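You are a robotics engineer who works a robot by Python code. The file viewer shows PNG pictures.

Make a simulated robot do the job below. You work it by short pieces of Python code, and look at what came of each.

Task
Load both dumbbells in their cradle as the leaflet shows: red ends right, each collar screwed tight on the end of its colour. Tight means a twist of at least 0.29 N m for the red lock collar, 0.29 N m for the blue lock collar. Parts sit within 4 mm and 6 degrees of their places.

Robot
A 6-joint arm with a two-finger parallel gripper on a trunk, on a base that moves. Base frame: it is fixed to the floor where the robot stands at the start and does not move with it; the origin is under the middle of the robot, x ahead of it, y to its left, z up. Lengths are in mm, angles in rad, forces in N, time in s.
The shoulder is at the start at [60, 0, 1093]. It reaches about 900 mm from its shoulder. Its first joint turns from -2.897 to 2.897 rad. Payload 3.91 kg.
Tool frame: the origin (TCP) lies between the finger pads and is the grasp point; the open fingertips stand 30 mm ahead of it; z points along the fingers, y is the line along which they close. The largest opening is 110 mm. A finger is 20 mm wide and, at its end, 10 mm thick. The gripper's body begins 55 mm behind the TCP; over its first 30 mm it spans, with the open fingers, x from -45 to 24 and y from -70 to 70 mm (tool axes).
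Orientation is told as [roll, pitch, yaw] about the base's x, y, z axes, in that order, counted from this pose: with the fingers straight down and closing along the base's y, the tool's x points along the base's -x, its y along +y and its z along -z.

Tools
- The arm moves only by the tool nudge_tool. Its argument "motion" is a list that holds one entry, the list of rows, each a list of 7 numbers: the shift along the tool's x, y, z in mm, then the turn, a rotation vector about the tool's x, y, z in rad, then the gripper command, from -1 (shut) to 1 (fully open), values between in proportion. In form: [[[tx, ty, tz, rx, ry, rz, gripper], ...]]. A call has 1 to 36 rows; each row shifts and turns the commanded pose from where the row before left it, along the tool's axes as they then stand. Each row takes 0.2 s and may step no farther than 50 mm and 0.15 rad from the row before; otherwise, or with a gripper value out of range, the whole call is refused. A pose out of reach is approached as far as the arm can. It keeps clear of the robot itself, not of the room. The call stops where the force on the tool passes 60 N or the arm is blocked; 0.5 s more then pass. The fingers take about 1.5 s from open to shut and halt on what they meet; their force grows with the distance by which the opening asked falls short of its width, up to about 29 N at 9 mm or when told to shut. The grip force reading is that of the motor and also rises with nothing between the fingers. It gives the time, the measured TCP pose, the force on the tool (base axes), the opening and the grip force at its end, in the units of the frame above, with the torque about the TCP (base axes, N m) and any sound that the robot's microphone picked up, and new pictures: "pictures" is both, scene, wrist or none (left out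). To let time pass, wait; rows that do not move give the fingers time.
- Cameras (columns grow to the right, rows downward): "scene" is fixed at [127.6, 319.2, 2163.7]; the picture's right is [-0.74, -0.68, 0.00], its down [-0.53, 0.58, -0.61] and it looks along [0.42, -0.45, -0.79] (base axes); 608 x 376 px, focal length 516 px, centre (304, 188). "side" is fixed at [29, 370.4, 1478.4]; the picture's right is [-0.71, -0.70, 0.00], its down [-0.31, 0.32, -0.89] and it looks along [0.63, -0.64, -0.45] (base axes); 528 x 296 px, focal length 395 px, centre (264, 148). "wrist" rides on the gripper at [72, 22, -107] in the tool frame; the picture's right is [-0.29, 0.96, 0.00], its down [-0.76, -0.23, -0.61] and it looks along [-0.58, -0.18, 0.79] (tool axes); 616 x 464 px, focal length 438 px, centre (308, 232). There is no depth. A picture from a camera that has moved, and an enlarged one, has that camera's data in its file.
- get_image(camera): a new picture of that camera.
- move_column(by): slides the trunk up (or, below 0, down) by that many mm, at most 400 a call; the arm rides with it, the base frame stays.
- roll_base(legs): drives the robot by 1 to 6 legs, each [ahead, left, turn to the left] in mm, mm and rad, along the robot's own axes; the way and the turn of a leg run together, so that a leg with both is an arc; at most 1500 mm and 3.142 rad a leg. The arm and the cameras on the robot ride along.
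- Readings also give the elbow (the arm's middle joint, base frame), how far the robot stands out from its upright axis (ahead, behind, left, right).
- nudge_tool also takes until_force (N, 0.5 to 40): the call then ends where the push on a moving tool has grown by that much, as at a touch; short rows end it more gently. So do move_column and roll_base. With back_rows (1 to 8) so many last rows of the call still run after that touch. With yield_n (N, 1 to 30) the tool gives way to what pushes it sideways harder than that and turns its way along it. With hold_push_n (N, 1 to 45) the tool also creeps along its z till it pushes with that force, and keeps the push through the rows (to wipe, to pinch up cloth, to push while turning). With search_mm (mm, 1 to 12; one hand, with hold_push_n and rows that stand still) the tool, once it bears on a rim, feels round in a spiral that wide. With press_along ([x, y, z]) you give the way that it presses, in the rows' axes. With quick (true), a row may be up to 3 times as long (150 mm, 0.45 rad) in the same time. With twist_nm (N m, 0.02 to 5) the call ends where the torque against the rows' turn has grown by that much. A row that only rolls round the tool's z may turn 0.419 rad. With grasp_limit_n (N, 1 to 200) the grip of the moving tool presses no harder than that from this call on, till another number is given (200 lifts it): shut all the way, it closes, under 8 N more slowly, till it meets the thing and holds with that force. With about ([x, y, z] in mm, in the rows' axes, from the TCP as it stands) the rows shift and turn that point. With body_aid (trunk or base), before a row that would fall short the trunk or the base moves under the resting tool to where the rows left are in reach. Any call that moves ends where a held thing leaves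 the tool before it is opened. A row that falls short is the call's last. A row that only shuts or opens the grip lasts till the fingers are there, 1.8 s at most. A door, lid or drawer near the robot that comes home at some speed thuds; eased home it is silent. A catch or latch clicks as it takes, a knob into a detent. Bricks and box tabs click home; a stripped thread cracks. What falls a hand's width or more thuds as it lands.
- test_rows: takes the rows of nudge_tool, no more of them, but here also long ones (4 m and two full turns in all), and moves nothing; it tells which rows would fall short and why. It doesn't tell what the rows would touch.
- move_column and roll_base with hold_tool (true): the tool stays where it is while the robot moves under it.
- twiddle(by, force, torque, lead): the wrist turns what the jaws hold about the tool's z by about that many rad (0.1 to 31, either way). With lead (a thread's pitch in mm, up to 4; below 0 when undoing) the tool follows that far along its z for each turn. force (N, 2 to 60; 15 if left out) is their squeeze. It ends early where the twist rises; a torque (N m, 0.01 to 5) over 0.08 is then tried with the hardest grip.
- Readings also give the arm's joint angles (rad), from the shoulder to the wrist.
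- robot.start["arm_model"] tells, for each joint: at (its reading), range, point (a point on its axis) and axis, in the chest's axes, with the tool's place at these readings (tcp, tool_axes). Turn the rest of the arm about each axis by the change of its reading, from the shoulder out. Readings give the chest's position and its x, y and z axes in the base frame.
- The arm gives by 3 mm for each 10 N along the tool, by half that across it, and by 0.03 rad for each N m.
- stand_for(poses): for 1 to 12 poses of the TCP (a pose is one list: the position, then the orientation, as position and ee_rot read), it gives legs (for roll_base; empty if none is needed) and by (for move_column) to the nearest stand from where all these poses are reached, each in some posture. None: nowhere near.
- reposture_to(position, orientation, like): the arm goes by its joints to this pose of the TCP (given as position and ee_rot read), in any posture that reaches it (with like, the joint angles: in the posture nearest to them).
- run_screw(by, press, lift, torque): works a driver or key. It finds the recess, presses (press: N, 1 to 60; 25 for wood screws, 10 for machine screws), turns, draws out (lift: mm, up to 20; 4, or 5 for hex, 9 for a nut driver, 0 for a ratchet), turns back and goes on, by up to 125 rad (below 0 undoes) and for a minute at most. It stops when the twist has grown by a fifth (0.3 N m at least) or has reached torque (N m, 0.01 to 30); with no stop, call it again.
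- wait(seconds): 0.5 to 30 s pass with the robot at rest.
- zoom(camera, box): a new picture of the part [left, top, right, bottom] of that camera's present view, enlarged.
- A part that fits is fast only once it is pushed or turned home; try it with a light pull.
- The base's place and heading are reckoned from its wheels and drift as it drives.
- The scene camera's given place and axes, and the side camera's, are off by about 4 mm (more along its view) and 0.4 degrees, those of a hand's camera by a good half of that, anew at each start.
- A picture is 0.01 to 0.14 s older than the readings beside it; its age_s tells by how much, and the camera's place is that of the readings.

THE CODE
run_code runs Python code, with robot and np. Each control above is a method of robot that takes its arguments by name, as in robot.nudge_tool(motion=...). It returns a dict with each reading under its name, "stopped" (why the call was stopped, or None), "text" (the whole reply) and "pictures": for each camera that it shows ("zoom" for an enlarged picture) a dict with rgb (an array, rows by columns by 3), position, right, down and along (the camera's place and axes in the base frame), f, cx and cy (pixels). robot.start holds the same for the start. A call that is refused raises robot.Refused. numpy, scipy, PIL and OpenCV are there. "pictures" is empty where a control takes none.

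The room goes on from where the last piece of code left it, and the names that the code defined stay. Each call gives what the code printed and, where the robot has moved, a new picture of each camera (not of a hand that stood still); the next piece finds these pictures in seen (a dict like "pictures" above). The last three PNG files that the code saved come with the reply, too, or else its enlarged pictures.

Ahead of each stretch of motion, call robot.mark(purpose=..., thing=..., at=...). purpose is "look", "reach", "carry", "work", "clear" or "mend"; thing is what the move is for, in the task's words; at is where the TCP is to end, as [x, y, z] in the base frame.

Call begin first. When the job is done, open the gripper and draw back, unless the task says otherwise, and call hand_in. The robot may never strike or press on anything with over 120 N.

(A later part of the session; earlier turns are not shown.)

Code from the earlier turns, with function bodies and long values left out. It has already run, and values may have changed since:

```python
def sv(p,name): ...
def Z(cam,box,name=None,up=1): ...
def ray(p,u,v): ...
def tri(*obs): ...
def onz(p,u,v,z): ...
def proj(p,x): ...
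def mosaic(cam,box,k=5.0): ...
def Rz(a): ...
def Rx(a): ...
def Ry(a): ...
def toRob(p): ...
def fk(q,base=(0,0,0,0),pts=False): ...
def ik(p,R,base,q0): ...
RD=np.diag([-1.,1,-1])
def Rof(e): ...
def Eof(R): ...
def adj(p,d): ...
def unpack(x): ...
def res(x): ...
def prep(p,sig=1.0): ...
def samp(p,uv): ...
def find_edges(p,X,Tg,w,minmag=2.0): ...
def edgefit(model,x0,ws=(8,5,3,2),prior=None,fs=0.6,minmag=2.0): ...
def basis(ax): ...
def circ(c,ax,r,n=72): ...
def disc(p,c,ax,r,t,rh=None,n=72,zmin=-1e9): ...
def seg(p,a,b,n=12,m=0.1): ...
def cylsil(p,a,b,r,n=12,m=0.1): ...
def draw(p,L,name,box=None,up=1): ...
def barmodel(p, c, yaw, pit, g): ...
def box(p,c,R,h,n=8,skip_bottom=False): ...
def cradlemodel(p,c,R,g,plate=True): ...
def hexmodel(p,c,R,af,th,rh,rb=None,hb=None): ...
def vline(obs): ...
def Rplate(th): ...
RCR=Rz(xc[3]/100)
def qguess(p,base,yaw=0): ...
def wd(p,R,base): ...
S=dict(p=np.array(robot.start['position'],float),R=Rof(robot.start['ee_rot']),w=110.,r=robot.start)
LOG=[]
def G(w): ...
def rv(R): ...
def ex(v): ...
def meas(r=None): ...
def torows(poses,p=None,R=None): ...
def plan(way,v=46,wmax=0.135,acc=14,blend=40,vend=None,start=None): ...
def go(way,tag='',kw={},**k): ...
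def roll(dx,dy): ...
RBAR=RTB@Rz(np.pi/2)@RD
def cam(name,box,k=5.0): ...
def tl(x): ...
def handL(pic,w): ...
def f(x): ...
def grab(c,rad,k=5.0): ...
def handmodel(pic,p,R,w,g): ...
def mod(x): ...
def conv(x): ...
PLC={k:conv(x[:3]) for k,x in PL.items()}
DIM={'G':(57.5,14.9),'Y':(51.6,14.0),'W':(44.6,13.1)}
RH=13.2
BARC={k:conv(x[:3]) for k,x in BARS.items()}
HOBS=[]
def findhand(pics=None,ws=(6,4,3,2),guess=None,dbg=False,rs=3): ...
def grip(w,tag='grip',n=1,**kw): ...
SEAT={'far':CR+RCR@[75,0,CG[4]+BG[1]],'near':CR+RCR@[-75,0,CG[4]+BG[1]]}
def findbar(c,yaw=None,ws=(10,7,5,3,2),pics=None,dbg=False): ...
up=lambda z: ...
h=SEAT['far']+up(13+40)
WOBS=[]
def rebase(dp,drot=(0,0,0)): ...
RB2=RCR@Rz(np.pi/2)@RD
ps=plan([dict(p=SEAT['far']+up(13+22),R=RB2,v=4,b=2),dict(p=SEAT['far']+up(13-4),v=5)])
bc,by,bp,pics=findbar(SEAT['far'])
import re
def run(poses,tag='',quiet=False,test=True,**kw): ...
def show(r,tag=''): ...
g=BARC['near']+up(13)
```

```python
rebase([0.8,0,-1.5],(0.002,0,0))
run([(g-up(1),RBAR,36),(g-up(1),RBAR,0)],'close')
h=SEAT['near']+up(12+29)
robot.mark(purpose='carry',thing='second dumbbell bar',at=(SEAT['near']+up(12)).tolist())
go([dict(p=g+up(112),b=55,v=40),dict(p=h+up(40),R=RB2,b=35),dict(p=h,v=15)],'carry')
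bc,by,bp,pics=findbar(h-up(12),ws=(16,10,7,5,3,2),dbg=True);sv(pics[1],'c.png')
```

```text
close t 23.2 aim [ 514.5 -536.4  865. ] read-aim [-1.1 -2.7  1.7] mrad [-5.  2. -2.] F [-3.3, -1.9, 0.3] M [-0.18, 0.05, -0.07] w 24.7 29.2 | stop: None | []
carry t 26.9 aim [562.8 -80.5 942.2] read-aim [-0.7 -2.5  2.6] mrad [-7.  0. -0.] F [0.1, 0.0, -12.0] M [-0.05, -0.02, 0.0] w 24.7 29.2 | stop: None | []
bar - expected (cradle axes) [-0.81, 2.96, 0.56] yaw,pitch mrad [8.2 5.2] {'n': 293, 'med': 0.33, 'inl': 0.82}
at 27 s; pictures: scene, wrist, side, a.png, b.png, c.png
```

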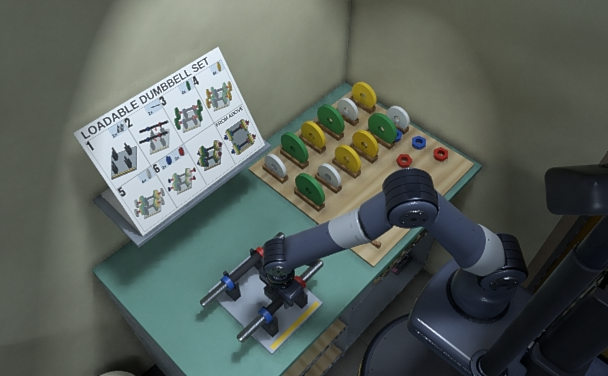

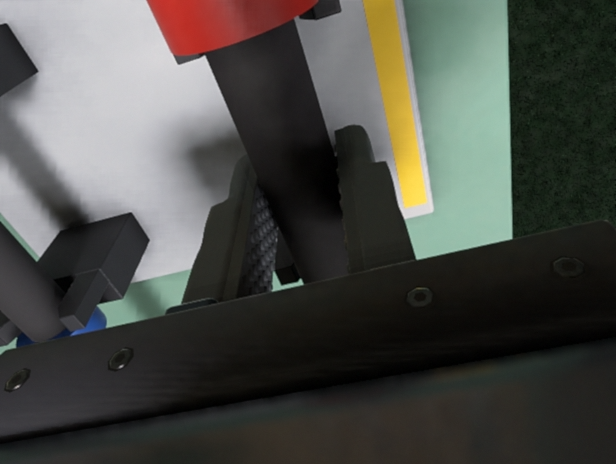

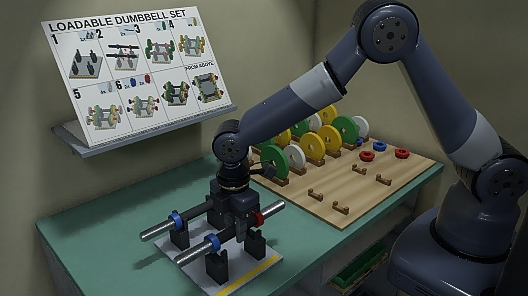

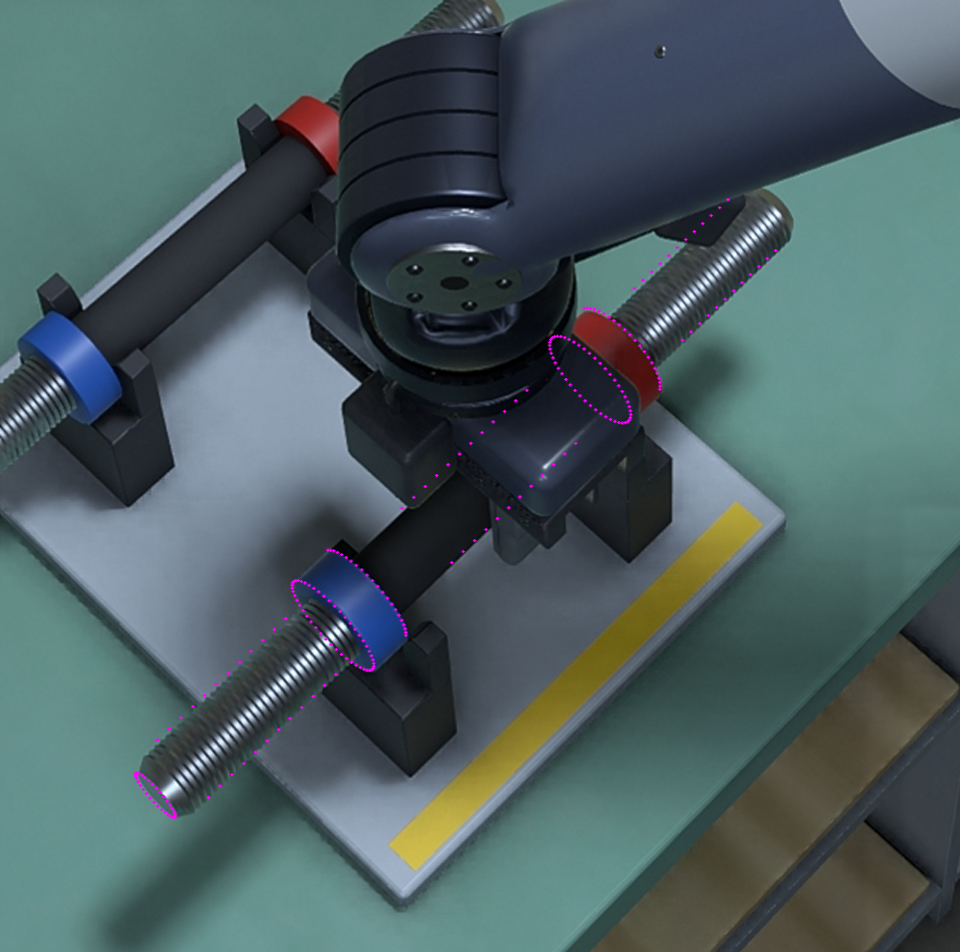

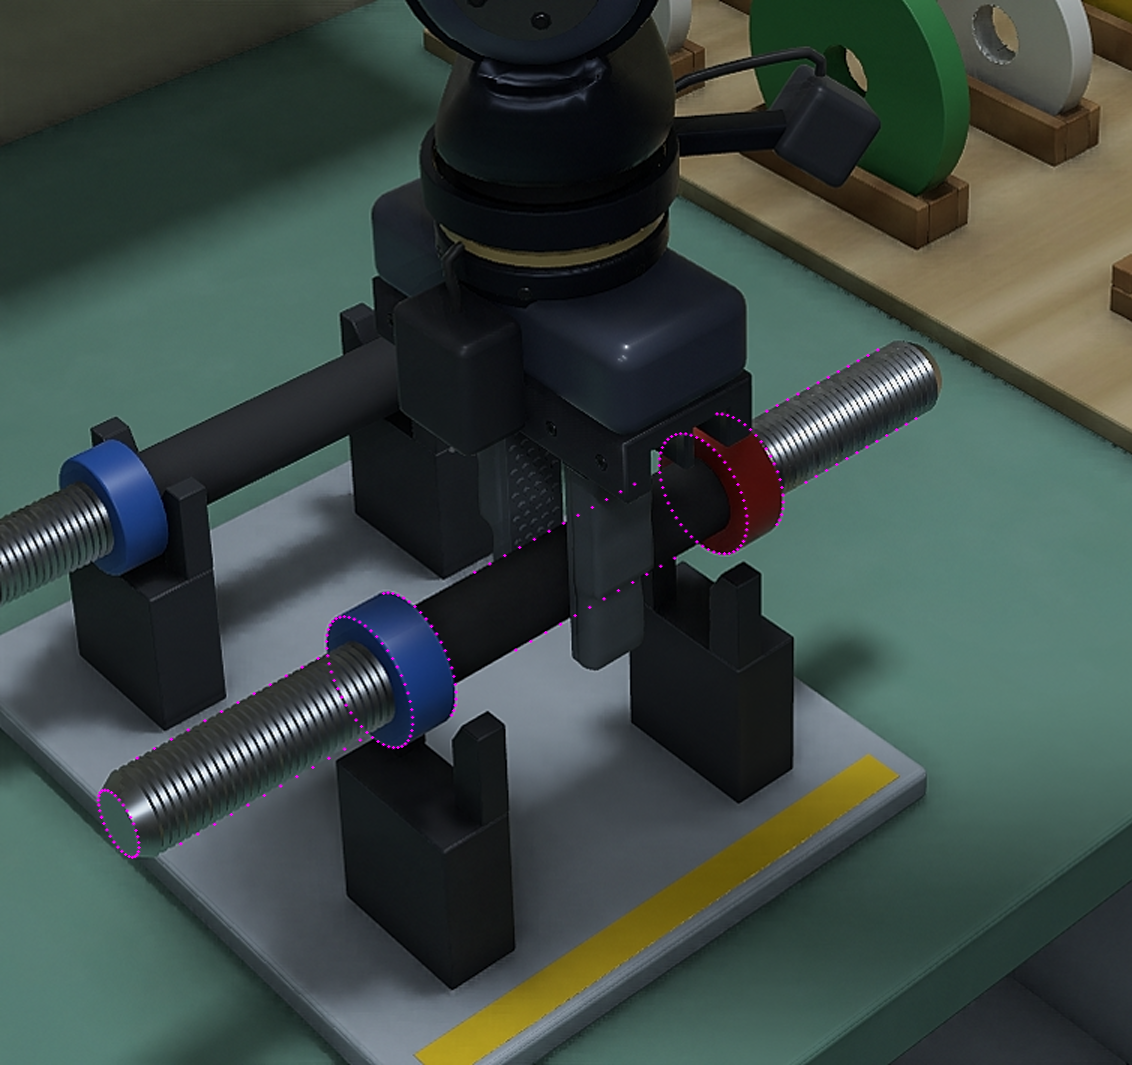

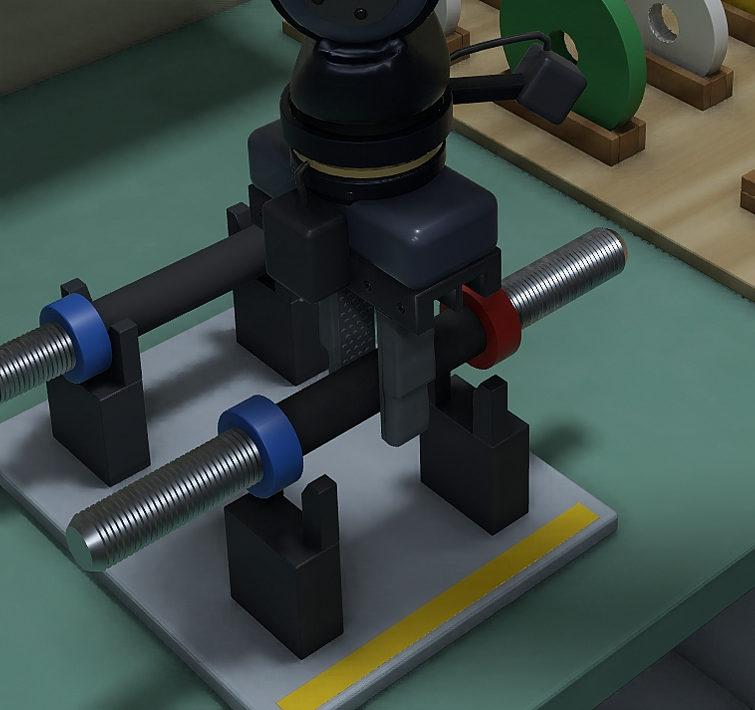

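```python
o=RCR@[0.4,-2.1,0]
Rk=ex([-0.002,0,-0.005])@RB2
ps=plan([dict(p=SEAT['near']+o+up(12+25),R=Rk,v=3,b=2),dict(p=SEAT['near']+o+up(12-4),v=5)])
r=run(ps,'seat',until_force=8)
bc,by,bp,pics=findbar(SEAT['near']);sv(pics[1],'c.png')
```

```text
seat t 29.2 aim [563.1 -82.6 912.3] read-aim [-0.5 -3.9  2.6] mrad [-3. -2.  1.] F [0.2, -0.6, -11.6] M [-0.05, 0.03, 0.0] w 24.7 29.1 | stop: stopped in row 8: the force on the tool changed by as much as was asked; the commanded pose now lies on the row's line, as far along as the tool got | []
bar - expected (cradle axes) [-0.55, -0.11, 1.27] yaw,pitch mrad [4.1 5.2] {'n': 276, 'med': 0.39, 'inl': 0.83}
at 29 s; pictures: scene, wrist, side, c.png
```

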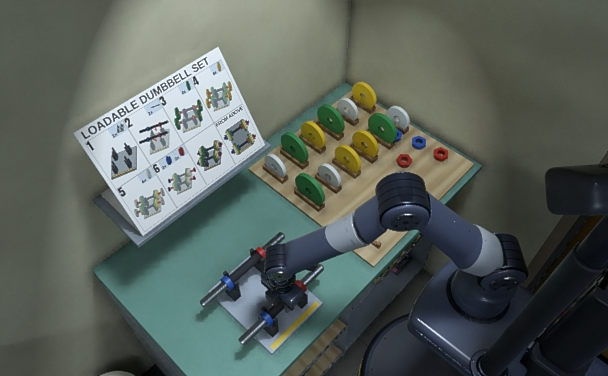

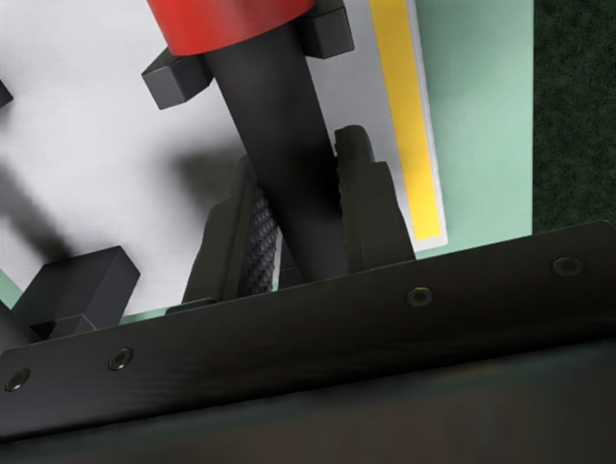

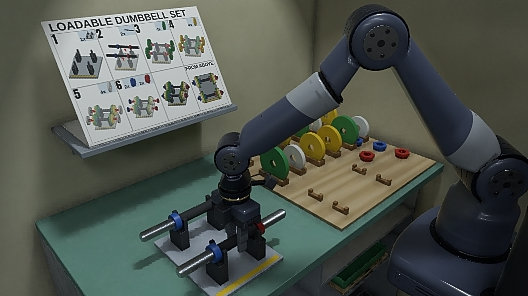

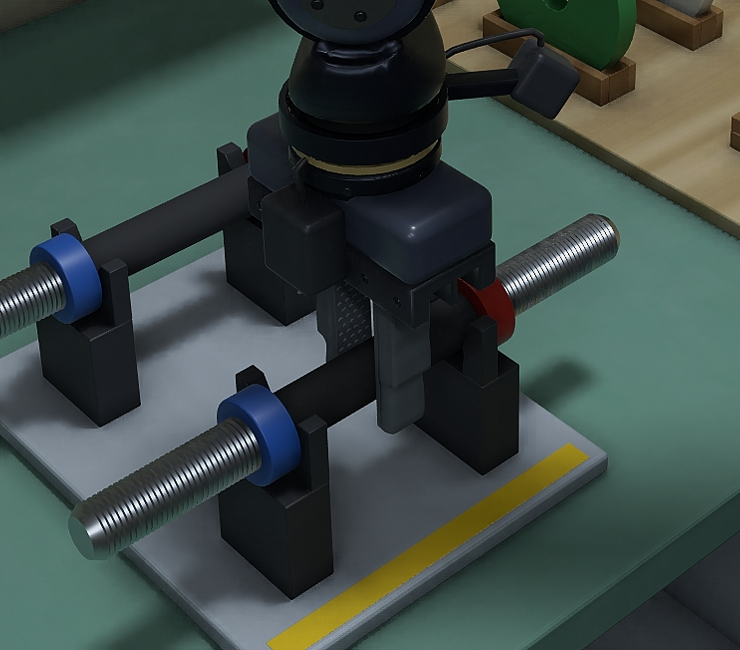

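```python
HP={'G':42,'Y':36,'W':32}
def gpose(c,k,th):
    R=Rplate(th);return np.array(c)+up(HP[k])-15*R[:,2],R
robot.mark(purpose='clear',thing='second dumbbell bar',at=(S['p']+up(70)).tolist())
grip(48,'open')
rebase([-0.3,0.3,1.0])
g,R=gpose(PLC['G1'],'G',20)
robot.mark(purpose='reach',thing='green plate',at=g.tolist())
go([dict(p=S['p']+up(95),b=45),dict(p=g+up(75),R=R,w=40,b=35),dict(p=g,v=25)],'to G1')
findhand(dbg=True)
BAR={}
for k in SEAT:
    c,yw,pt,pics=findbar(SEAT[k]);BAR[k]=(c,Rz(yw)@Rx(pt)@[0,1,0])
```

```text
open t 30.0 aim [563.1 -82.6 912.3] read-aim [-0.3 -3.8  4.7] mrad [-3. -3.  1.] F [0.3, 1.4, 0.6] M [0.01, 0.04, 0.0] w 47.6 0.1 | stop: None | []
to G1 t 34.2 aim [ 763.3 -418.   941.4] read-aim [-2.2 -3.3  2.4] mrad [-2. -3. -1.] F [0.1, 0.8, -0.1] M [-0.01, 0.0, 0.03] w 39.6 0.1 | stop: None | []
hand - aim [-1.22, 0.45, -0.92] mrad [-3.2  1.1  4.5] {'n': 165, 'med': 0.3, 'inl': 0.84}
bar - expected (cradle axes) [-0.74, 0.92, 0.67] yaw,pitch mrad [4.  4.3] {'n': 309, 'med': 0.37, 'inl': 0.89}
bar - expected (cradle axes) [-0.95, 0.22, 1.68] yaw,pitch mrad [5.3 6.3] {'n': 281, 'med': 0.38, 'inl': 0.91}
at 34 s; pictures: scene, wrist, side, a.png, b.png
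```

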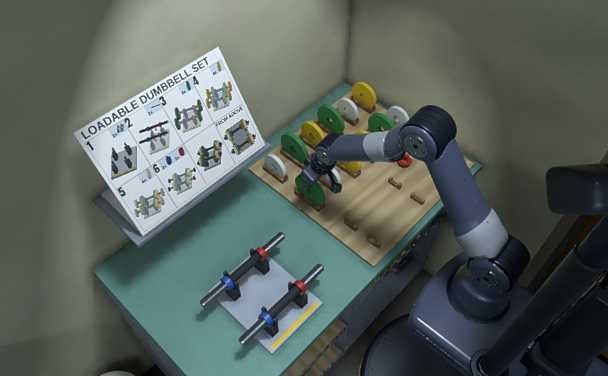

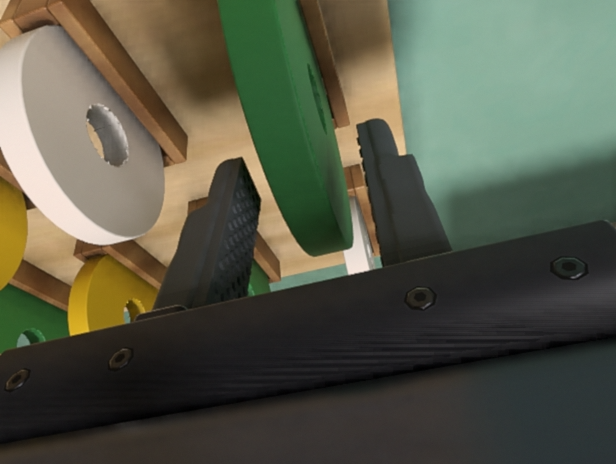

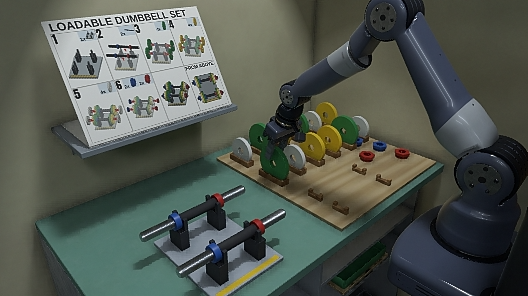

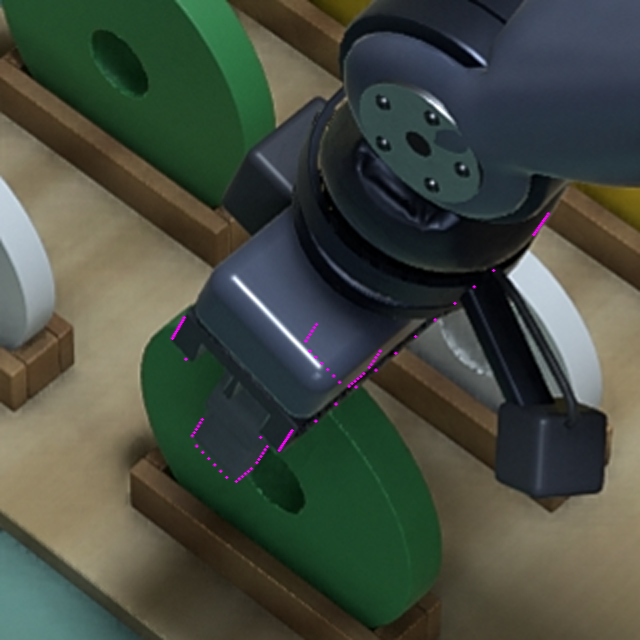

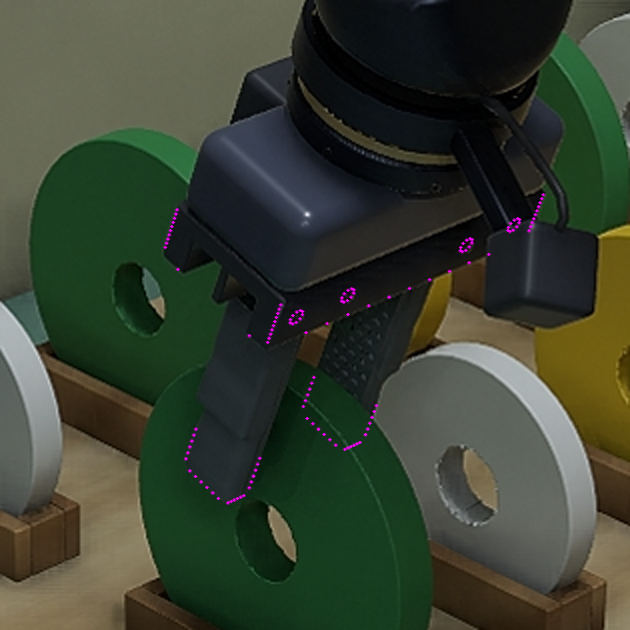

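```python
def findplate(c,k,ax,pics=None,ws=(12,8,5,3,2),dbg=False,zmin=-1e9):
    r_,t_=DIM[k];pics=pics or grab(c,85,6.0)
    mod=lambda x: sum([disc(q,c+x[:3],ex([x[3]/100,0,x[4]/100])@ax,r_,t_,RH,zmin=zmin) for q in pics],[])
    x,inf=edgefit(mod,np.zeros(5),ws=ws)
    if dbg: draw(pics[0],mod(x),'a.png',up=1.6);draw(pics[1],mod(x),'b.png',up=1.6)
    print('plate - expected',(RCR.T@x[:3]).round(2).tolist(),'tilt x,z mrad',x[3:]*10,inf)
    return c+x[:3],ex([x[3]/100,0,x[4]/100])@ax,pics
def onbar(b,s,d): c,ax=BAR[b];return c+s*d*ax
def Rbar(b,th):
    ax=BAR[b][1];y=ax;z=np.array([0,0,1.]);x=np.cross(y,z);x/=np.linalg.norm(x);z=np.cross(x,y)
    return np.stack([x,y,z],1)@Ry(-np.radians(th))@RD
rebase([-0.6,0.2,-0.4])
r=run([(S['p'],S['R'],22),(S['p'],S['R'],0)],'close')
H=dict(k='G',off=S['R'].T@(PLC['G1']-S['p']),b='far',s=-1,th=20)
def tcpfor(c,R): return np.array(c)-R@H['off']
R=Rbar('far',20);c=onbar('far',-1,151+8+7.5)
robot.mark(purpose='carry',thing='green plate',at=tcpfor(onbar('far',-1,77.7),R).tolist())
go([dict(p=S['p']+up(50),v=20,b=18),dict(p=tcpfor(onbar('far',-1,215),R)+up(8),R=R,b=30),dict(p=tcpfor(c,R),v=18)],'carry')
pc,pax,pics=findplate(c,'G',BAR['far'][1],dbg=True)
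```

```text
close t 35.6 aim [ 762.7 -417.8  941. ] read-aim [-1.8 -2.5  1.9] mrad [ 2. -7.  3.] F [0.0, 1.5, 0.5] M [0.17, 0.0, 0.0] w 15.0 29.3 | stop: None | []
carry t 38.0 aim [ 702.7 -249.8  956.8] read-aim [ 1.  -3.2  1.4] mrad [-7. -3. -5.] F [-0.2, -0.4, -10.5] M [-0.01, 0.04, 0.01] w 15.0 28.7 | stop: None | []
plate - expected [-1.01, 0.17, -0.72] tilt x,z mrad [-15.6   1.6] {'n': 189, 'med': 0.43, 'inl': 0.9}
at 38 s; pictures: scene, wrist, side, a.png, b.png
```

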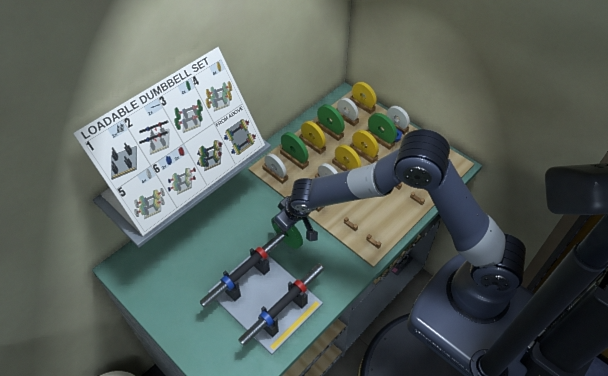

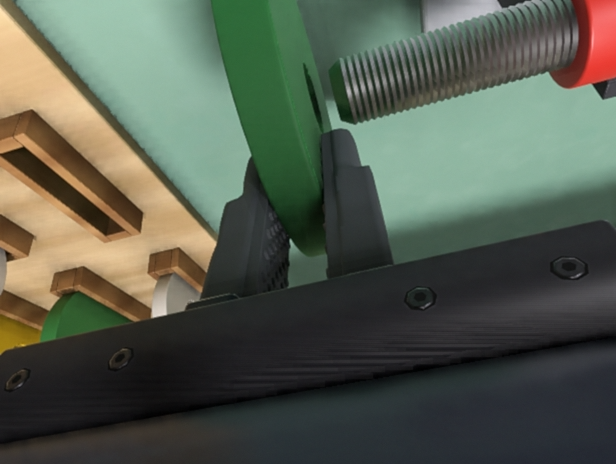

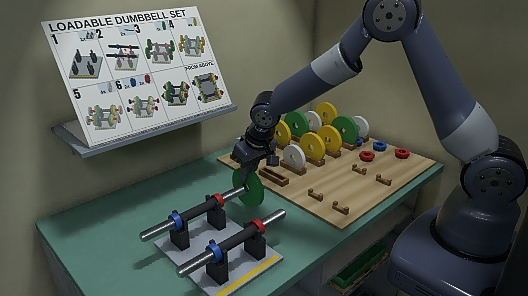

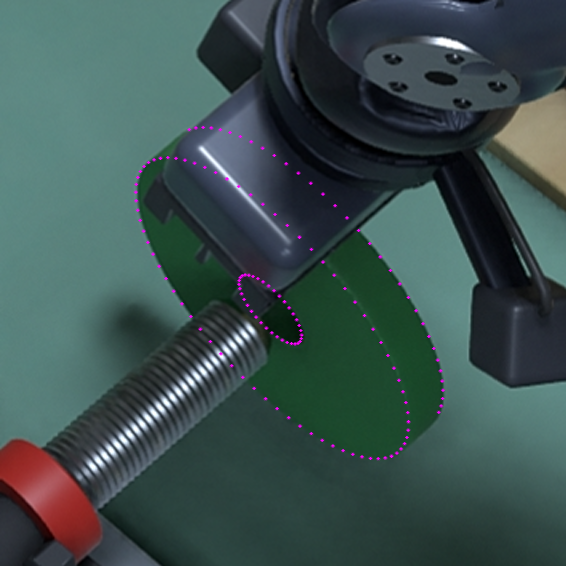

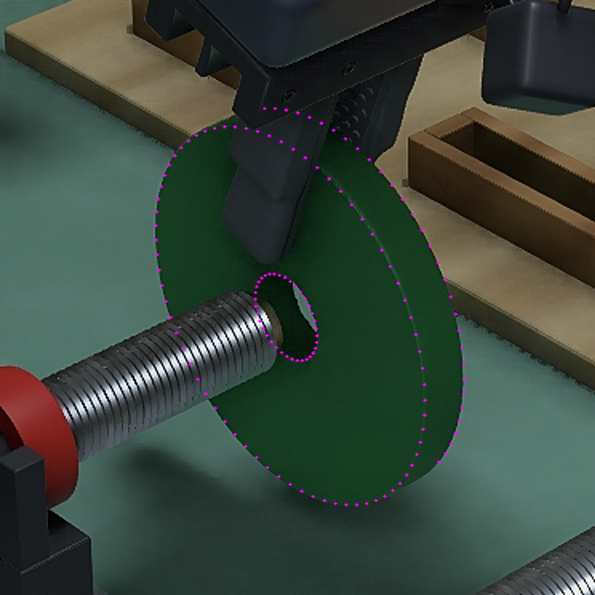

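```python
Z('wrist',[320,0,590,150],'c.png',2)
def slide(pc,pax,dend,gain=0.7,F=10,over=2.5,tiltgain=0.6):
    b,s=H['b'],H['s'];c0,ax=BAR[b];d=s*(pc-c0)@ax;lat=pc-onbar(b,s,d)
    cur=S['p']+S['R']@H['off']          # book-kept plate centre
    Q=ex(tiltgain*np.cross(pax,ax));R=Q@S['R']
    c1=cur-gain*lat
    way=[dict(p=tcpfor(c1-s*ax*5,R),R=R,v=4,b=2),dict(p=tcpfor(c1-s*ax*(d-dend+over),R),v=5)]
    return run(plan(way),'slide',until_force=F)
r=slide(pc,pax,77.7)
pc,pax,pics=findplate(onbar('far',-1,77.7),'G',BAR['far'][1],dbg=True)
```

```text
slide t 42.1 aim [ 705.4 -159.2  957.7] read-aim [ 1.1 -6.8  0.8] mrad [-13.  -1.  -3.] F [-0.3, -3.9, -17.2] M [-0.27, 0.09, -0.01] w 15.0 29.4 | stop: None | []
plate - expected [0.93, -0.43, 0.54] tilt x,z mrad [-3.7 -2.3] {'n': 139, 'med': 0.35, 'inl': 0.9}
at 42 s; pictures: scene, wrist, side, c.png, a.png, b.png
```

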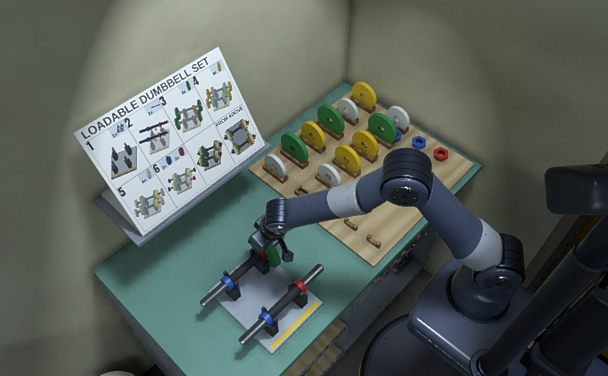

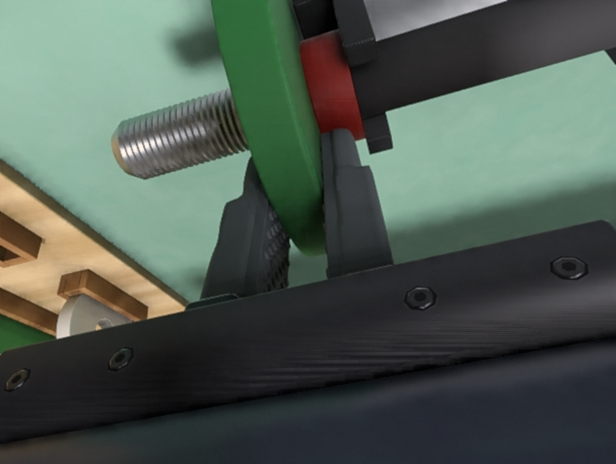

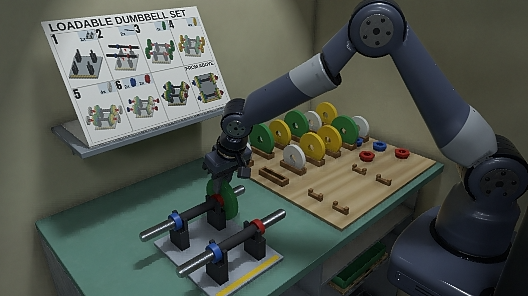

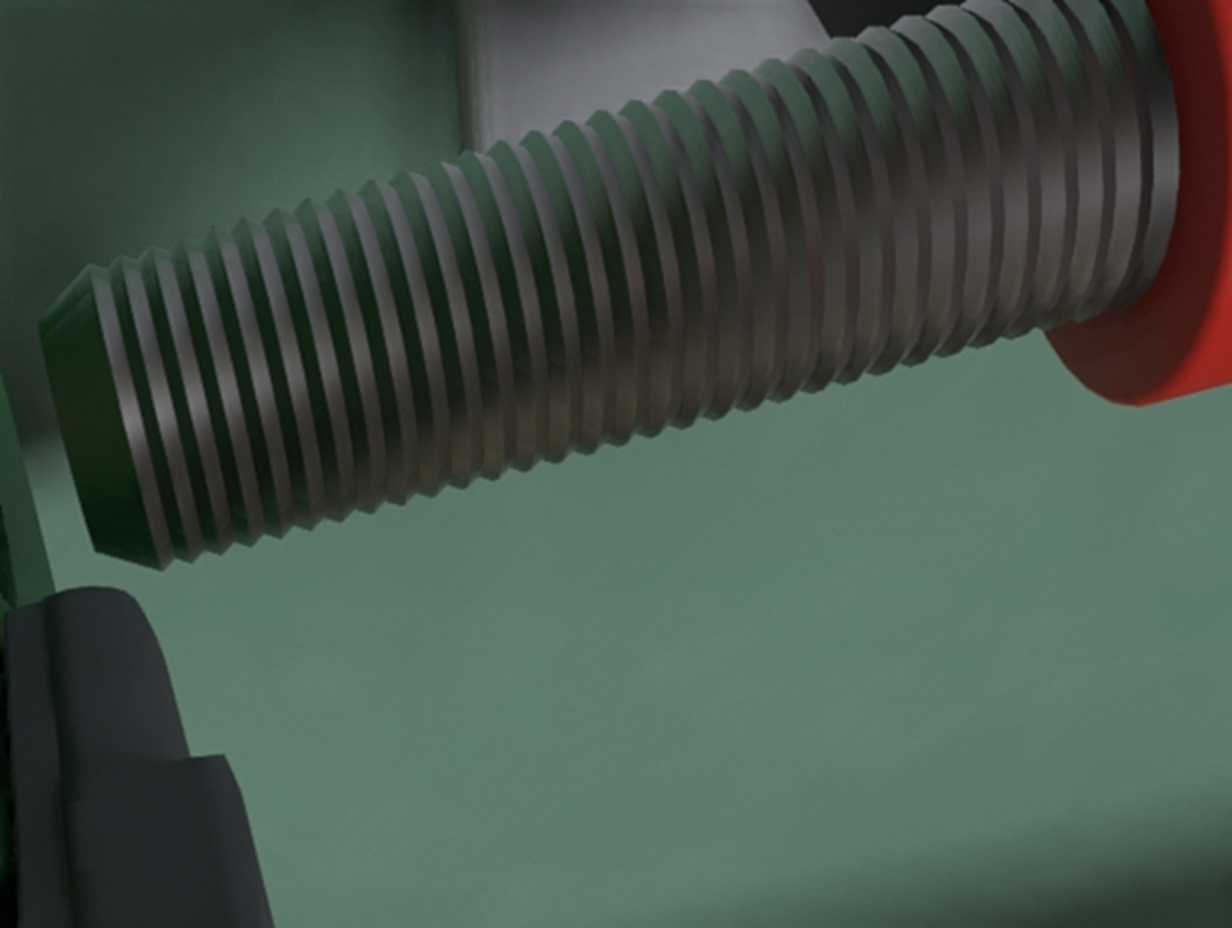

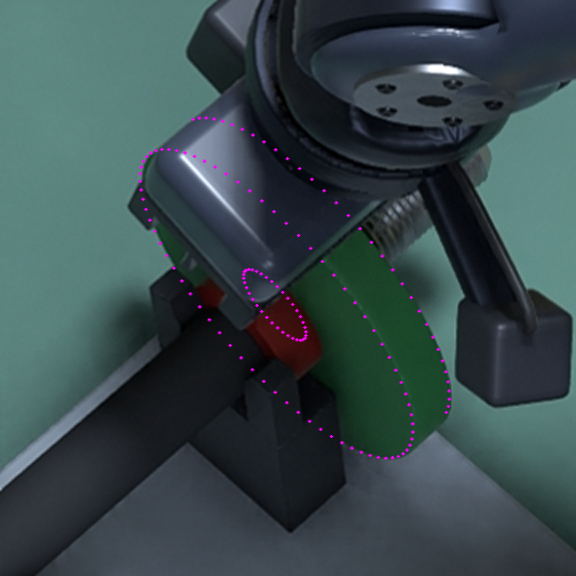

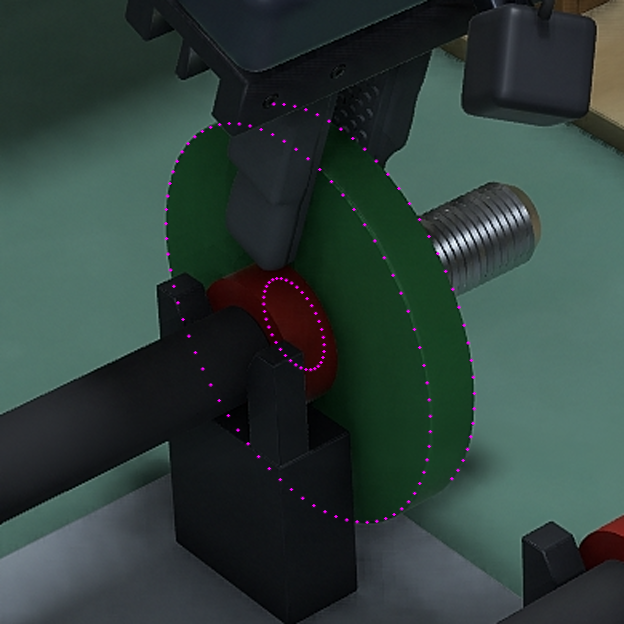

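```python
def release(w,thing):
    robot.mark(purpose='clear',thing=thing,at=(S['p']+up(50)).tolist())
    return grip(w,'open')
CN={'G':'green plate','Y':'yellow plate','W':'white plate'}
def reach(name,th,rise=62,via=None,zv=1010,w=40):
    k=name[0];g,R=gpose(PLC[name],k,th)
    robot.mark(purpose='reach',thing=CN[k],at=g.tolist())
    a=S['p']+up(rise);way=[dict(p=a,b=22,v=30)]
    way+=[dict(p=v,b=70,w=w) for v in (via or [])]
    way+=[dict(p=[g[0],g[1],max(zv,g[2]+62)],R=R,w=w,b=28),dict(p=g,v=22)]
    go(way,'to '+name)
    H.clear();H.update(k=k,name=name,th=th)
    return g,R
# drop the 2.5 mm of overtravel from the aim as the fingers open
robot.mark(purpose='clear',thing='green plate',at=(S['p']+up(50)).tolist())
run([(S['p']-1.5*BAR['far'][1]-up(0.5),S['R'],22),(S['p']-1.5*BAR['far'][1]-up(0.5),S['R'],27)],'open')
g,R=reach('G3',25,via=[[790,-400,1025]])
hp_,hR=findhand(dbg=True)
c,yw,pt,pics=findbar(SEAT['far']);findplate(onbar('far',-1,77.7),'G',BAR['far'][1]);
```

```text
open t 43.1 aim [ 705.3 -160.7  957.2] read-aim [-0.9 -4.   3.5] mrad [-2. -3. -1.] F [0.0, -0.6, -0.5] M [-0.01, 0.02, 0.02] w 27.2 0.1 | stop: None | []
to G3 t 47.0 aim [ 916.1 -513.4  939.7] read-aim [-0.1 -5.   7. ] mrad [-6. -2.  2.] F [0.1, 0.3, 0.3] M [-0.03, -0.01, -0.03] w 39.9 0.0 | stop: None | []
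hand - aim [2.9, -2.28, 2.54] mrad [-14.1  -0.4   1.6] {'n': 174, 'med': 0.37, 'inl': 0.79}
bar - expected (cradle axes) [-0.21, 0.97, 0.31] yaw,pitch mrad [8.3 6.3] {'n': 304, 'med': 0.39, 'inl': 0.89}
plate - expected [0.57, -0.44, -1.07] tilt x,z mrad [-9.  -6.5] {'n': 171, 'med': 0.37, 'inl': 0.92}
at 47 s; pictures: scene, wrist, side, a.png, b.png
```

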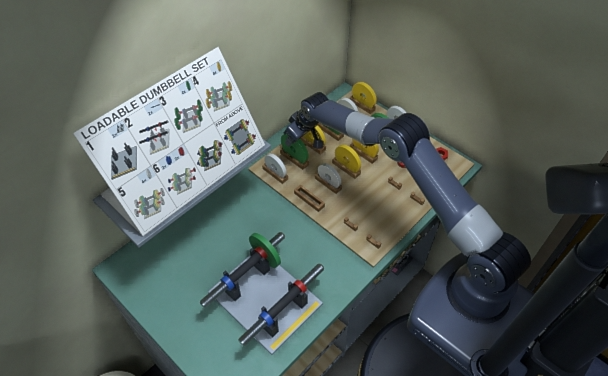

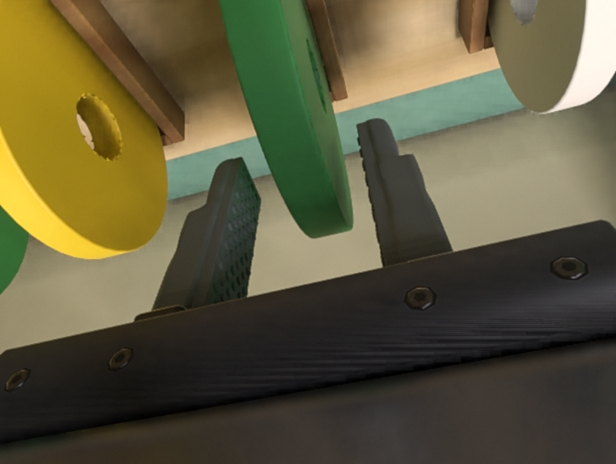

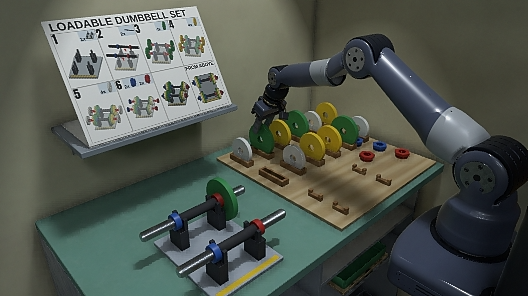

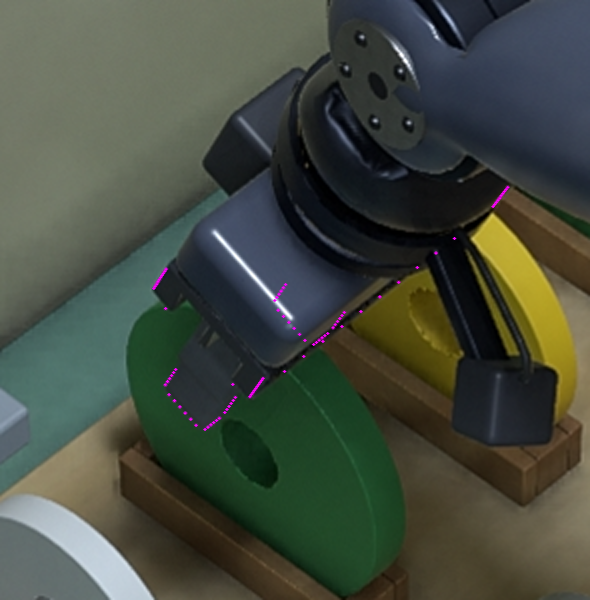

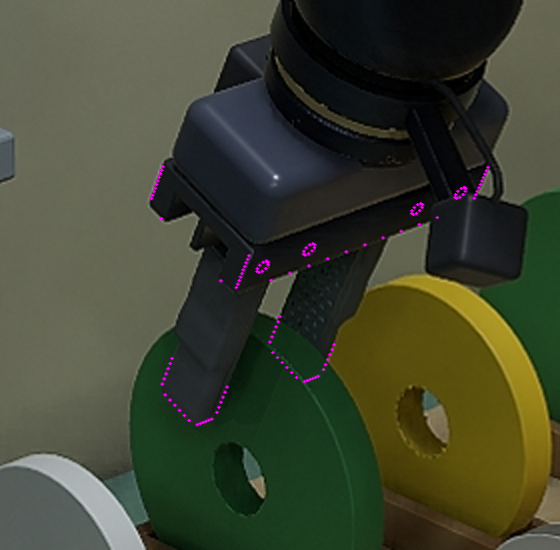

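```python
RBIAS=ex([0.009,0,0])
def close_on(g,R,hp_,gain=0.8):
    e=hp_-S['p'];rebase(gain*e)
    R=RBIAS@R
    run([(S['p']+(g-S['p'])*0.7,R,30),(g,R,22),(g,R,0)],'close',test=False)
    H['off']=S['R'].T@(PLC[H['name']]-S['p'])
def carry(b,s,th,vias,lift=50,dback=None):
    k=H['k'];t_=DIM[k][1];H.update(b=b,s=s,th=th);R=RBIAS@Rbar(b,th);d=151+7+t_/2
    H['dend']={'G':70.3+7.45,'Y':70.3+14.9+7,'W':70.3+14.9+14+6.55}[k]
    robot.mark(purpose='carry',thing=CN[k],at=tcpfor(onbar(b,s,H['dend']),R).tolist())
    way=[dict(p=S['p']+up(lift),v=24 if lift<70 else 34,b=min(lift-30,45))]+[dict(p=tcpfor(v[:3],R),R=R,b=v[3] if len(v)>3 else 60) for v in vias]
    way+=[dict(p=tcpfor(onbar(b,s,d),R),R=R,v=20)]
    go(way,'carry')
    return findplate(onbar(b,s,d),k,BAR[b][1],dbg=True)
BAR['far']=(c,Rz(yw)@Rx(pt)@[0,1,0])
close_on(g,R,hp_)
pc,pax,pics=carry('far',1,25,[[790,-420,1020,80],[*onbar('far',-1,90)[:2],1035,80],[*(onbar('far',1,176)+up(100)),45],[*onbar('far',1,176)+up(12),10]],lift=115)
```

```text
close t 48.0 aim [ 916.1 -513.4  939.7] read-aim [-1.1 -2.8  4.3] mrad [-6. -6.  1.] F [1.2, 0.7, 0.5] M [0.04, -0.03, -0.02] w 14.8 29.4 | stop: None | []
carry t 52.9 aim [709.1  81.8 958.1] read-aim [-0.3 -4.5 -1.2] mrad [-2. -1.  1.] F [-0.2, 0.1, -10.9] M [0.01, 0.01, 0.02] w 14.8 29.9 | stop: None | []
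plate - expected [-3.41, 0.85, -4.06] tilt x,z mrad [7.1 2.8] {'n': 175, 'med': 0.31, 'inl': 0.91}
at 53 s; pictures: scene, wrist, side, a.png, b.png
```

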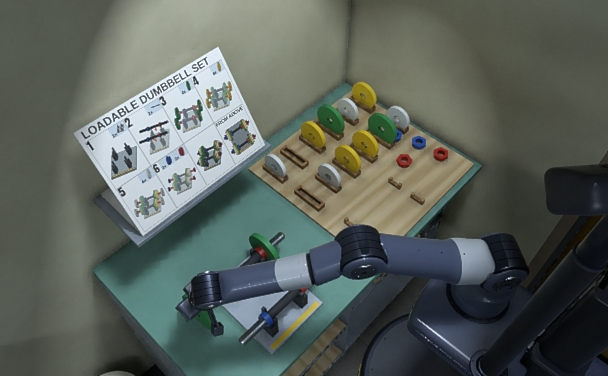

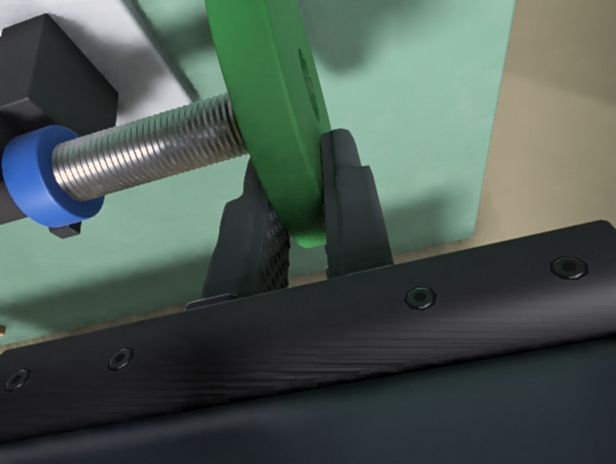

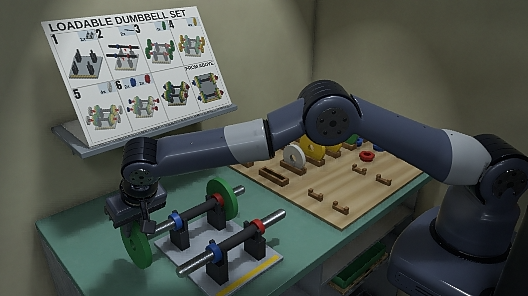

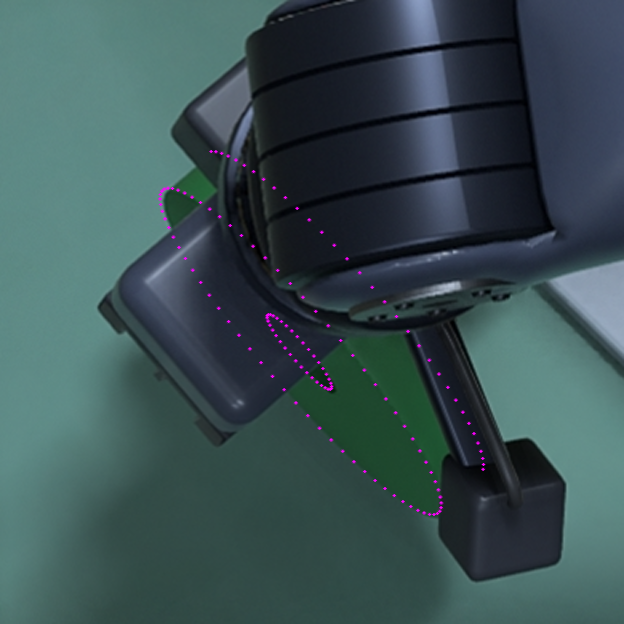

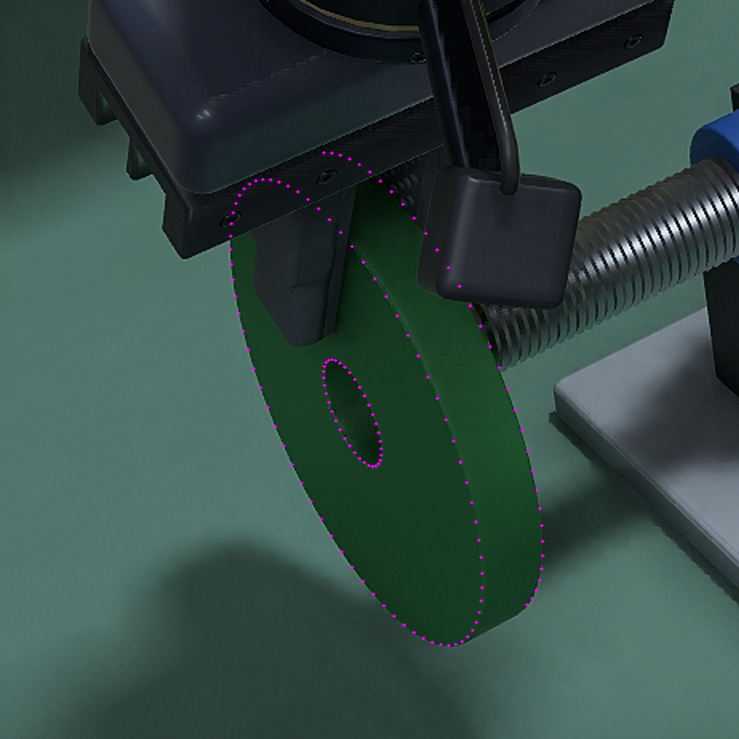

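```python
def trim(pc,pax,adv=4.5,gain=0.85,tiltgain=0.6,dbg=True):
    b,s=H['b'],H['s'];c0,ax=BAR[b];d=s*(pc-c0)@ax;lat=pc-onbar(b,s,d)+up(0.2)
    cur=S['p']+S['R']@H['off'];R=ex(tiltgain*np.cross(pax,ax))@S['R']
    go([dict(p=tcpfor(cur-gain*lat-s*ax*adv,R),R=R,v=4)],'trim')
    return findplate(onbar(b,s,d-adv),H['k'],ax,ws=(8,5,3,2),dbg=dbg)
pc,pax,pics=trim(pc,pax,5)
```

```text
trim t 53.9 aim [711.9  77.  961.4] read-aim [-0.8 -3.2 -0.8] mrad [-8. -7.  1.] F [-0.3, 0.1, -9.4] M [-0.02, 0.03, 0.0] w 14.8 28.6 | stop: None | []
plate - expected [0.89, 0.1, -1.55] tilt x,z mrad [-0.6  3.3] {'n': 184, 'med': 0.34, 'inl': 0.86}
at 54 s; pictures: scene, wrist, side, a.png, b.png
```

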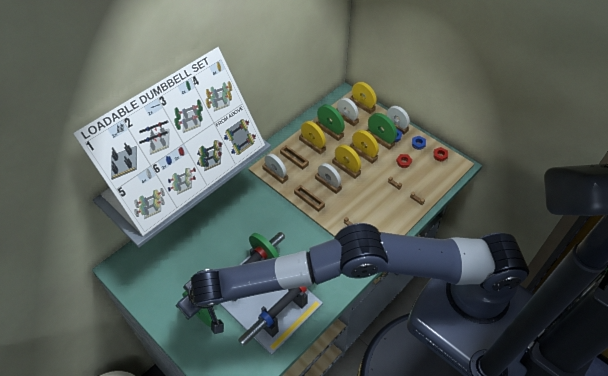

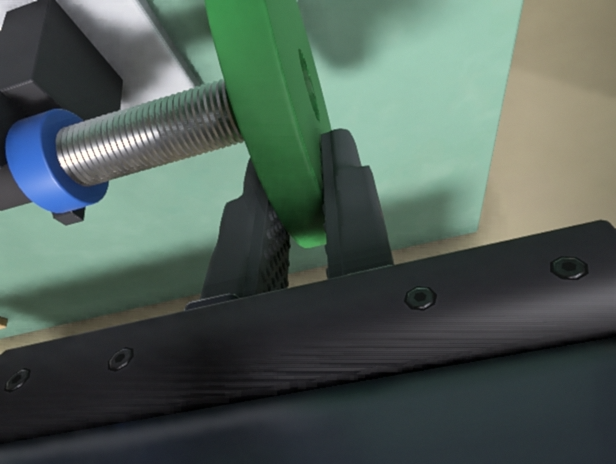

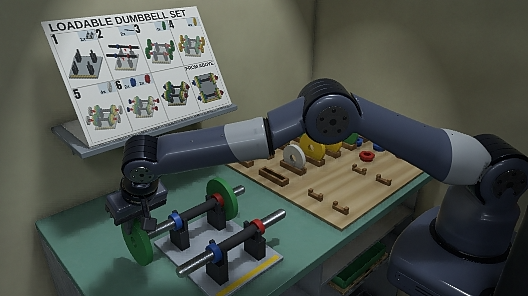

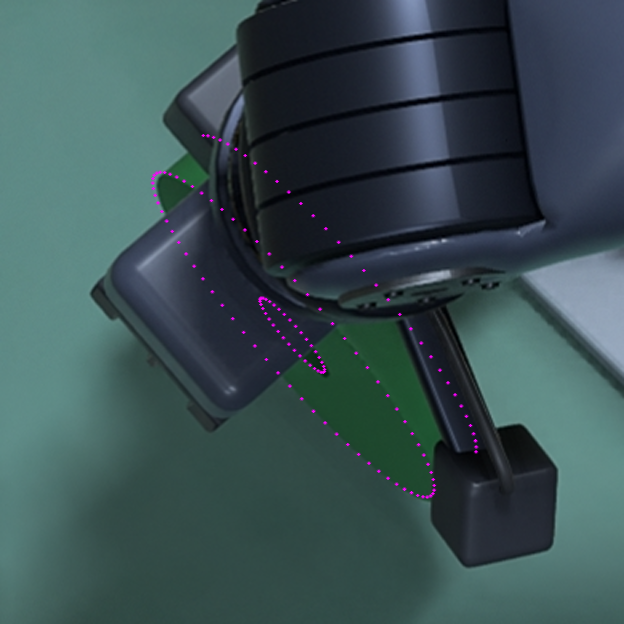

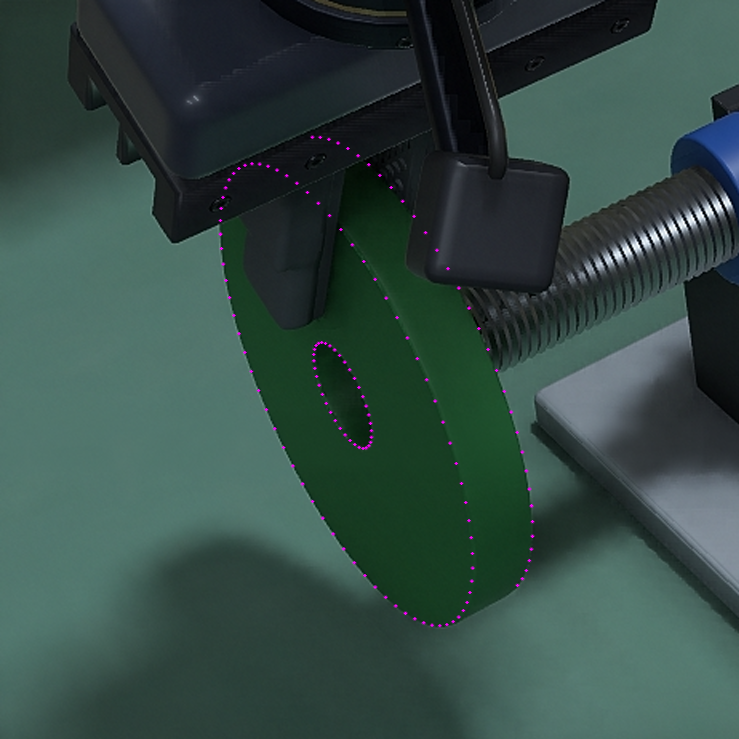

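```python
def raybox(o,X,c,R,h):
    a=R.T@(o-c);B=(X-c)@R;D=B-a;D[np.abs(D)<1e-9]=1e-9
    t1=(-np.array(h)-a)/D;t2=(np.array(h)-a)/D
    tn=np.minimum(t1,t2).max(1);tf=np.maximum(t1,t2).min(1)
    return (tn<tf)&(tn<1-1e-3)&(tf>0)
def raycap(o,X,a,b,r):
    hit=np.zeros(len(X),bool);D=X-o
    for t in np.linspace(0,1,max(2,int(np.linalg.norm(b-a)/(r*0.4)))):
        c=a+(b-a)*t;u=np.clip((D@(c-o))/(D*D).sum(1),0,1);hit|=np.linalg.norm(o+u[:,None]*D-c,axis=1)<r
    return hit
def hidden(pic,X,fingers=True):
    p,R=S['p'],S['R'];o=pic['position'];w=S['r']['grip_width'];m=np.zeros(len(X),bool)
    B=[([0,0,-80],[26,59,28]),([-33,0,-79],[14,18,22]),([0,0,-175],[42,42,70]),([81,24,-117],[22,22,22]),([57,17,-126],[25,14,12])]
    if fingers: B+=[([0,s*(w/2+8.5),-12],[12,7.5,44]) for s in(1,-1)]
    for c,h in B: m|=raybox(o,X,p+R@c,R,h)
    return m|raycap(o,X,p-205*R[:,2],np.array(S['r']['elbow']),54)
def masked(L,memo,extra=None):
    out=[]
    for i,(q,X,T,m) in enumerate(L):
        if i not in memo: memo[i]=~hidden(q,X)&(~extra(q,X) if extra else True)
        out.append((q,X,T,m&memo[i]))
    return out
def findplate(c,k,ax,pics=None,ws=(12,8,5,3,2),dbg=False,zmin=-1e9):
    r_,t_=DIM[k];pics=pics or grab(c,85,6.0);memo={}
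    def bars(q,X):
        m=np.zeros(len(X),bool)
        for c0,a in BAR.values(): m|=raycap(q['position'],X,c0-a*140,c0+a*140,13)&(np.linalg.norm(np.cross(X-c0,a),axis=1)>15)
        return m
    mod=lambda x: masked(sum([disc(q,c+x[:3],ex([x[3]/100,0,x[4]/100])@ax,r_,t_,RH,n=144,zmin=zmin) for q in pics],[]),memo,bars)
    x,inf=edgefit(mod,np.zeros(5),ws=ws,prior=lambda x:x[3:]*0.5)
    if dbg: draw(pics[0],mod(x),'a.png',up=1.6);draw(pics[1],mod(x),'b.png',up=1.6)
    print('plate - expected',(RCR.T@x[:3]).round(2).tolist(),'tilt x,z mrad',x[3:]*10,inf)
    return c+x[:3],ex([x[3]/100,0,x[4]/100])@ax,pics
d=(pc-BAR['far'][0])@BAR['far'][1];print(d)
pc,pax,pics=findplate(onbar('far',1,d),'G',BAR['far'][1],pics=pics,dbg=True)
```

```text
161.38373411103112
plate - expected [1.43, -0.2, -1.96] tilt x,z mrad [0.9 2.4] {'n': 172, 'med': 0.2, 'inl': 0.98}
at 54 s; pictures: a.png, b.png
```

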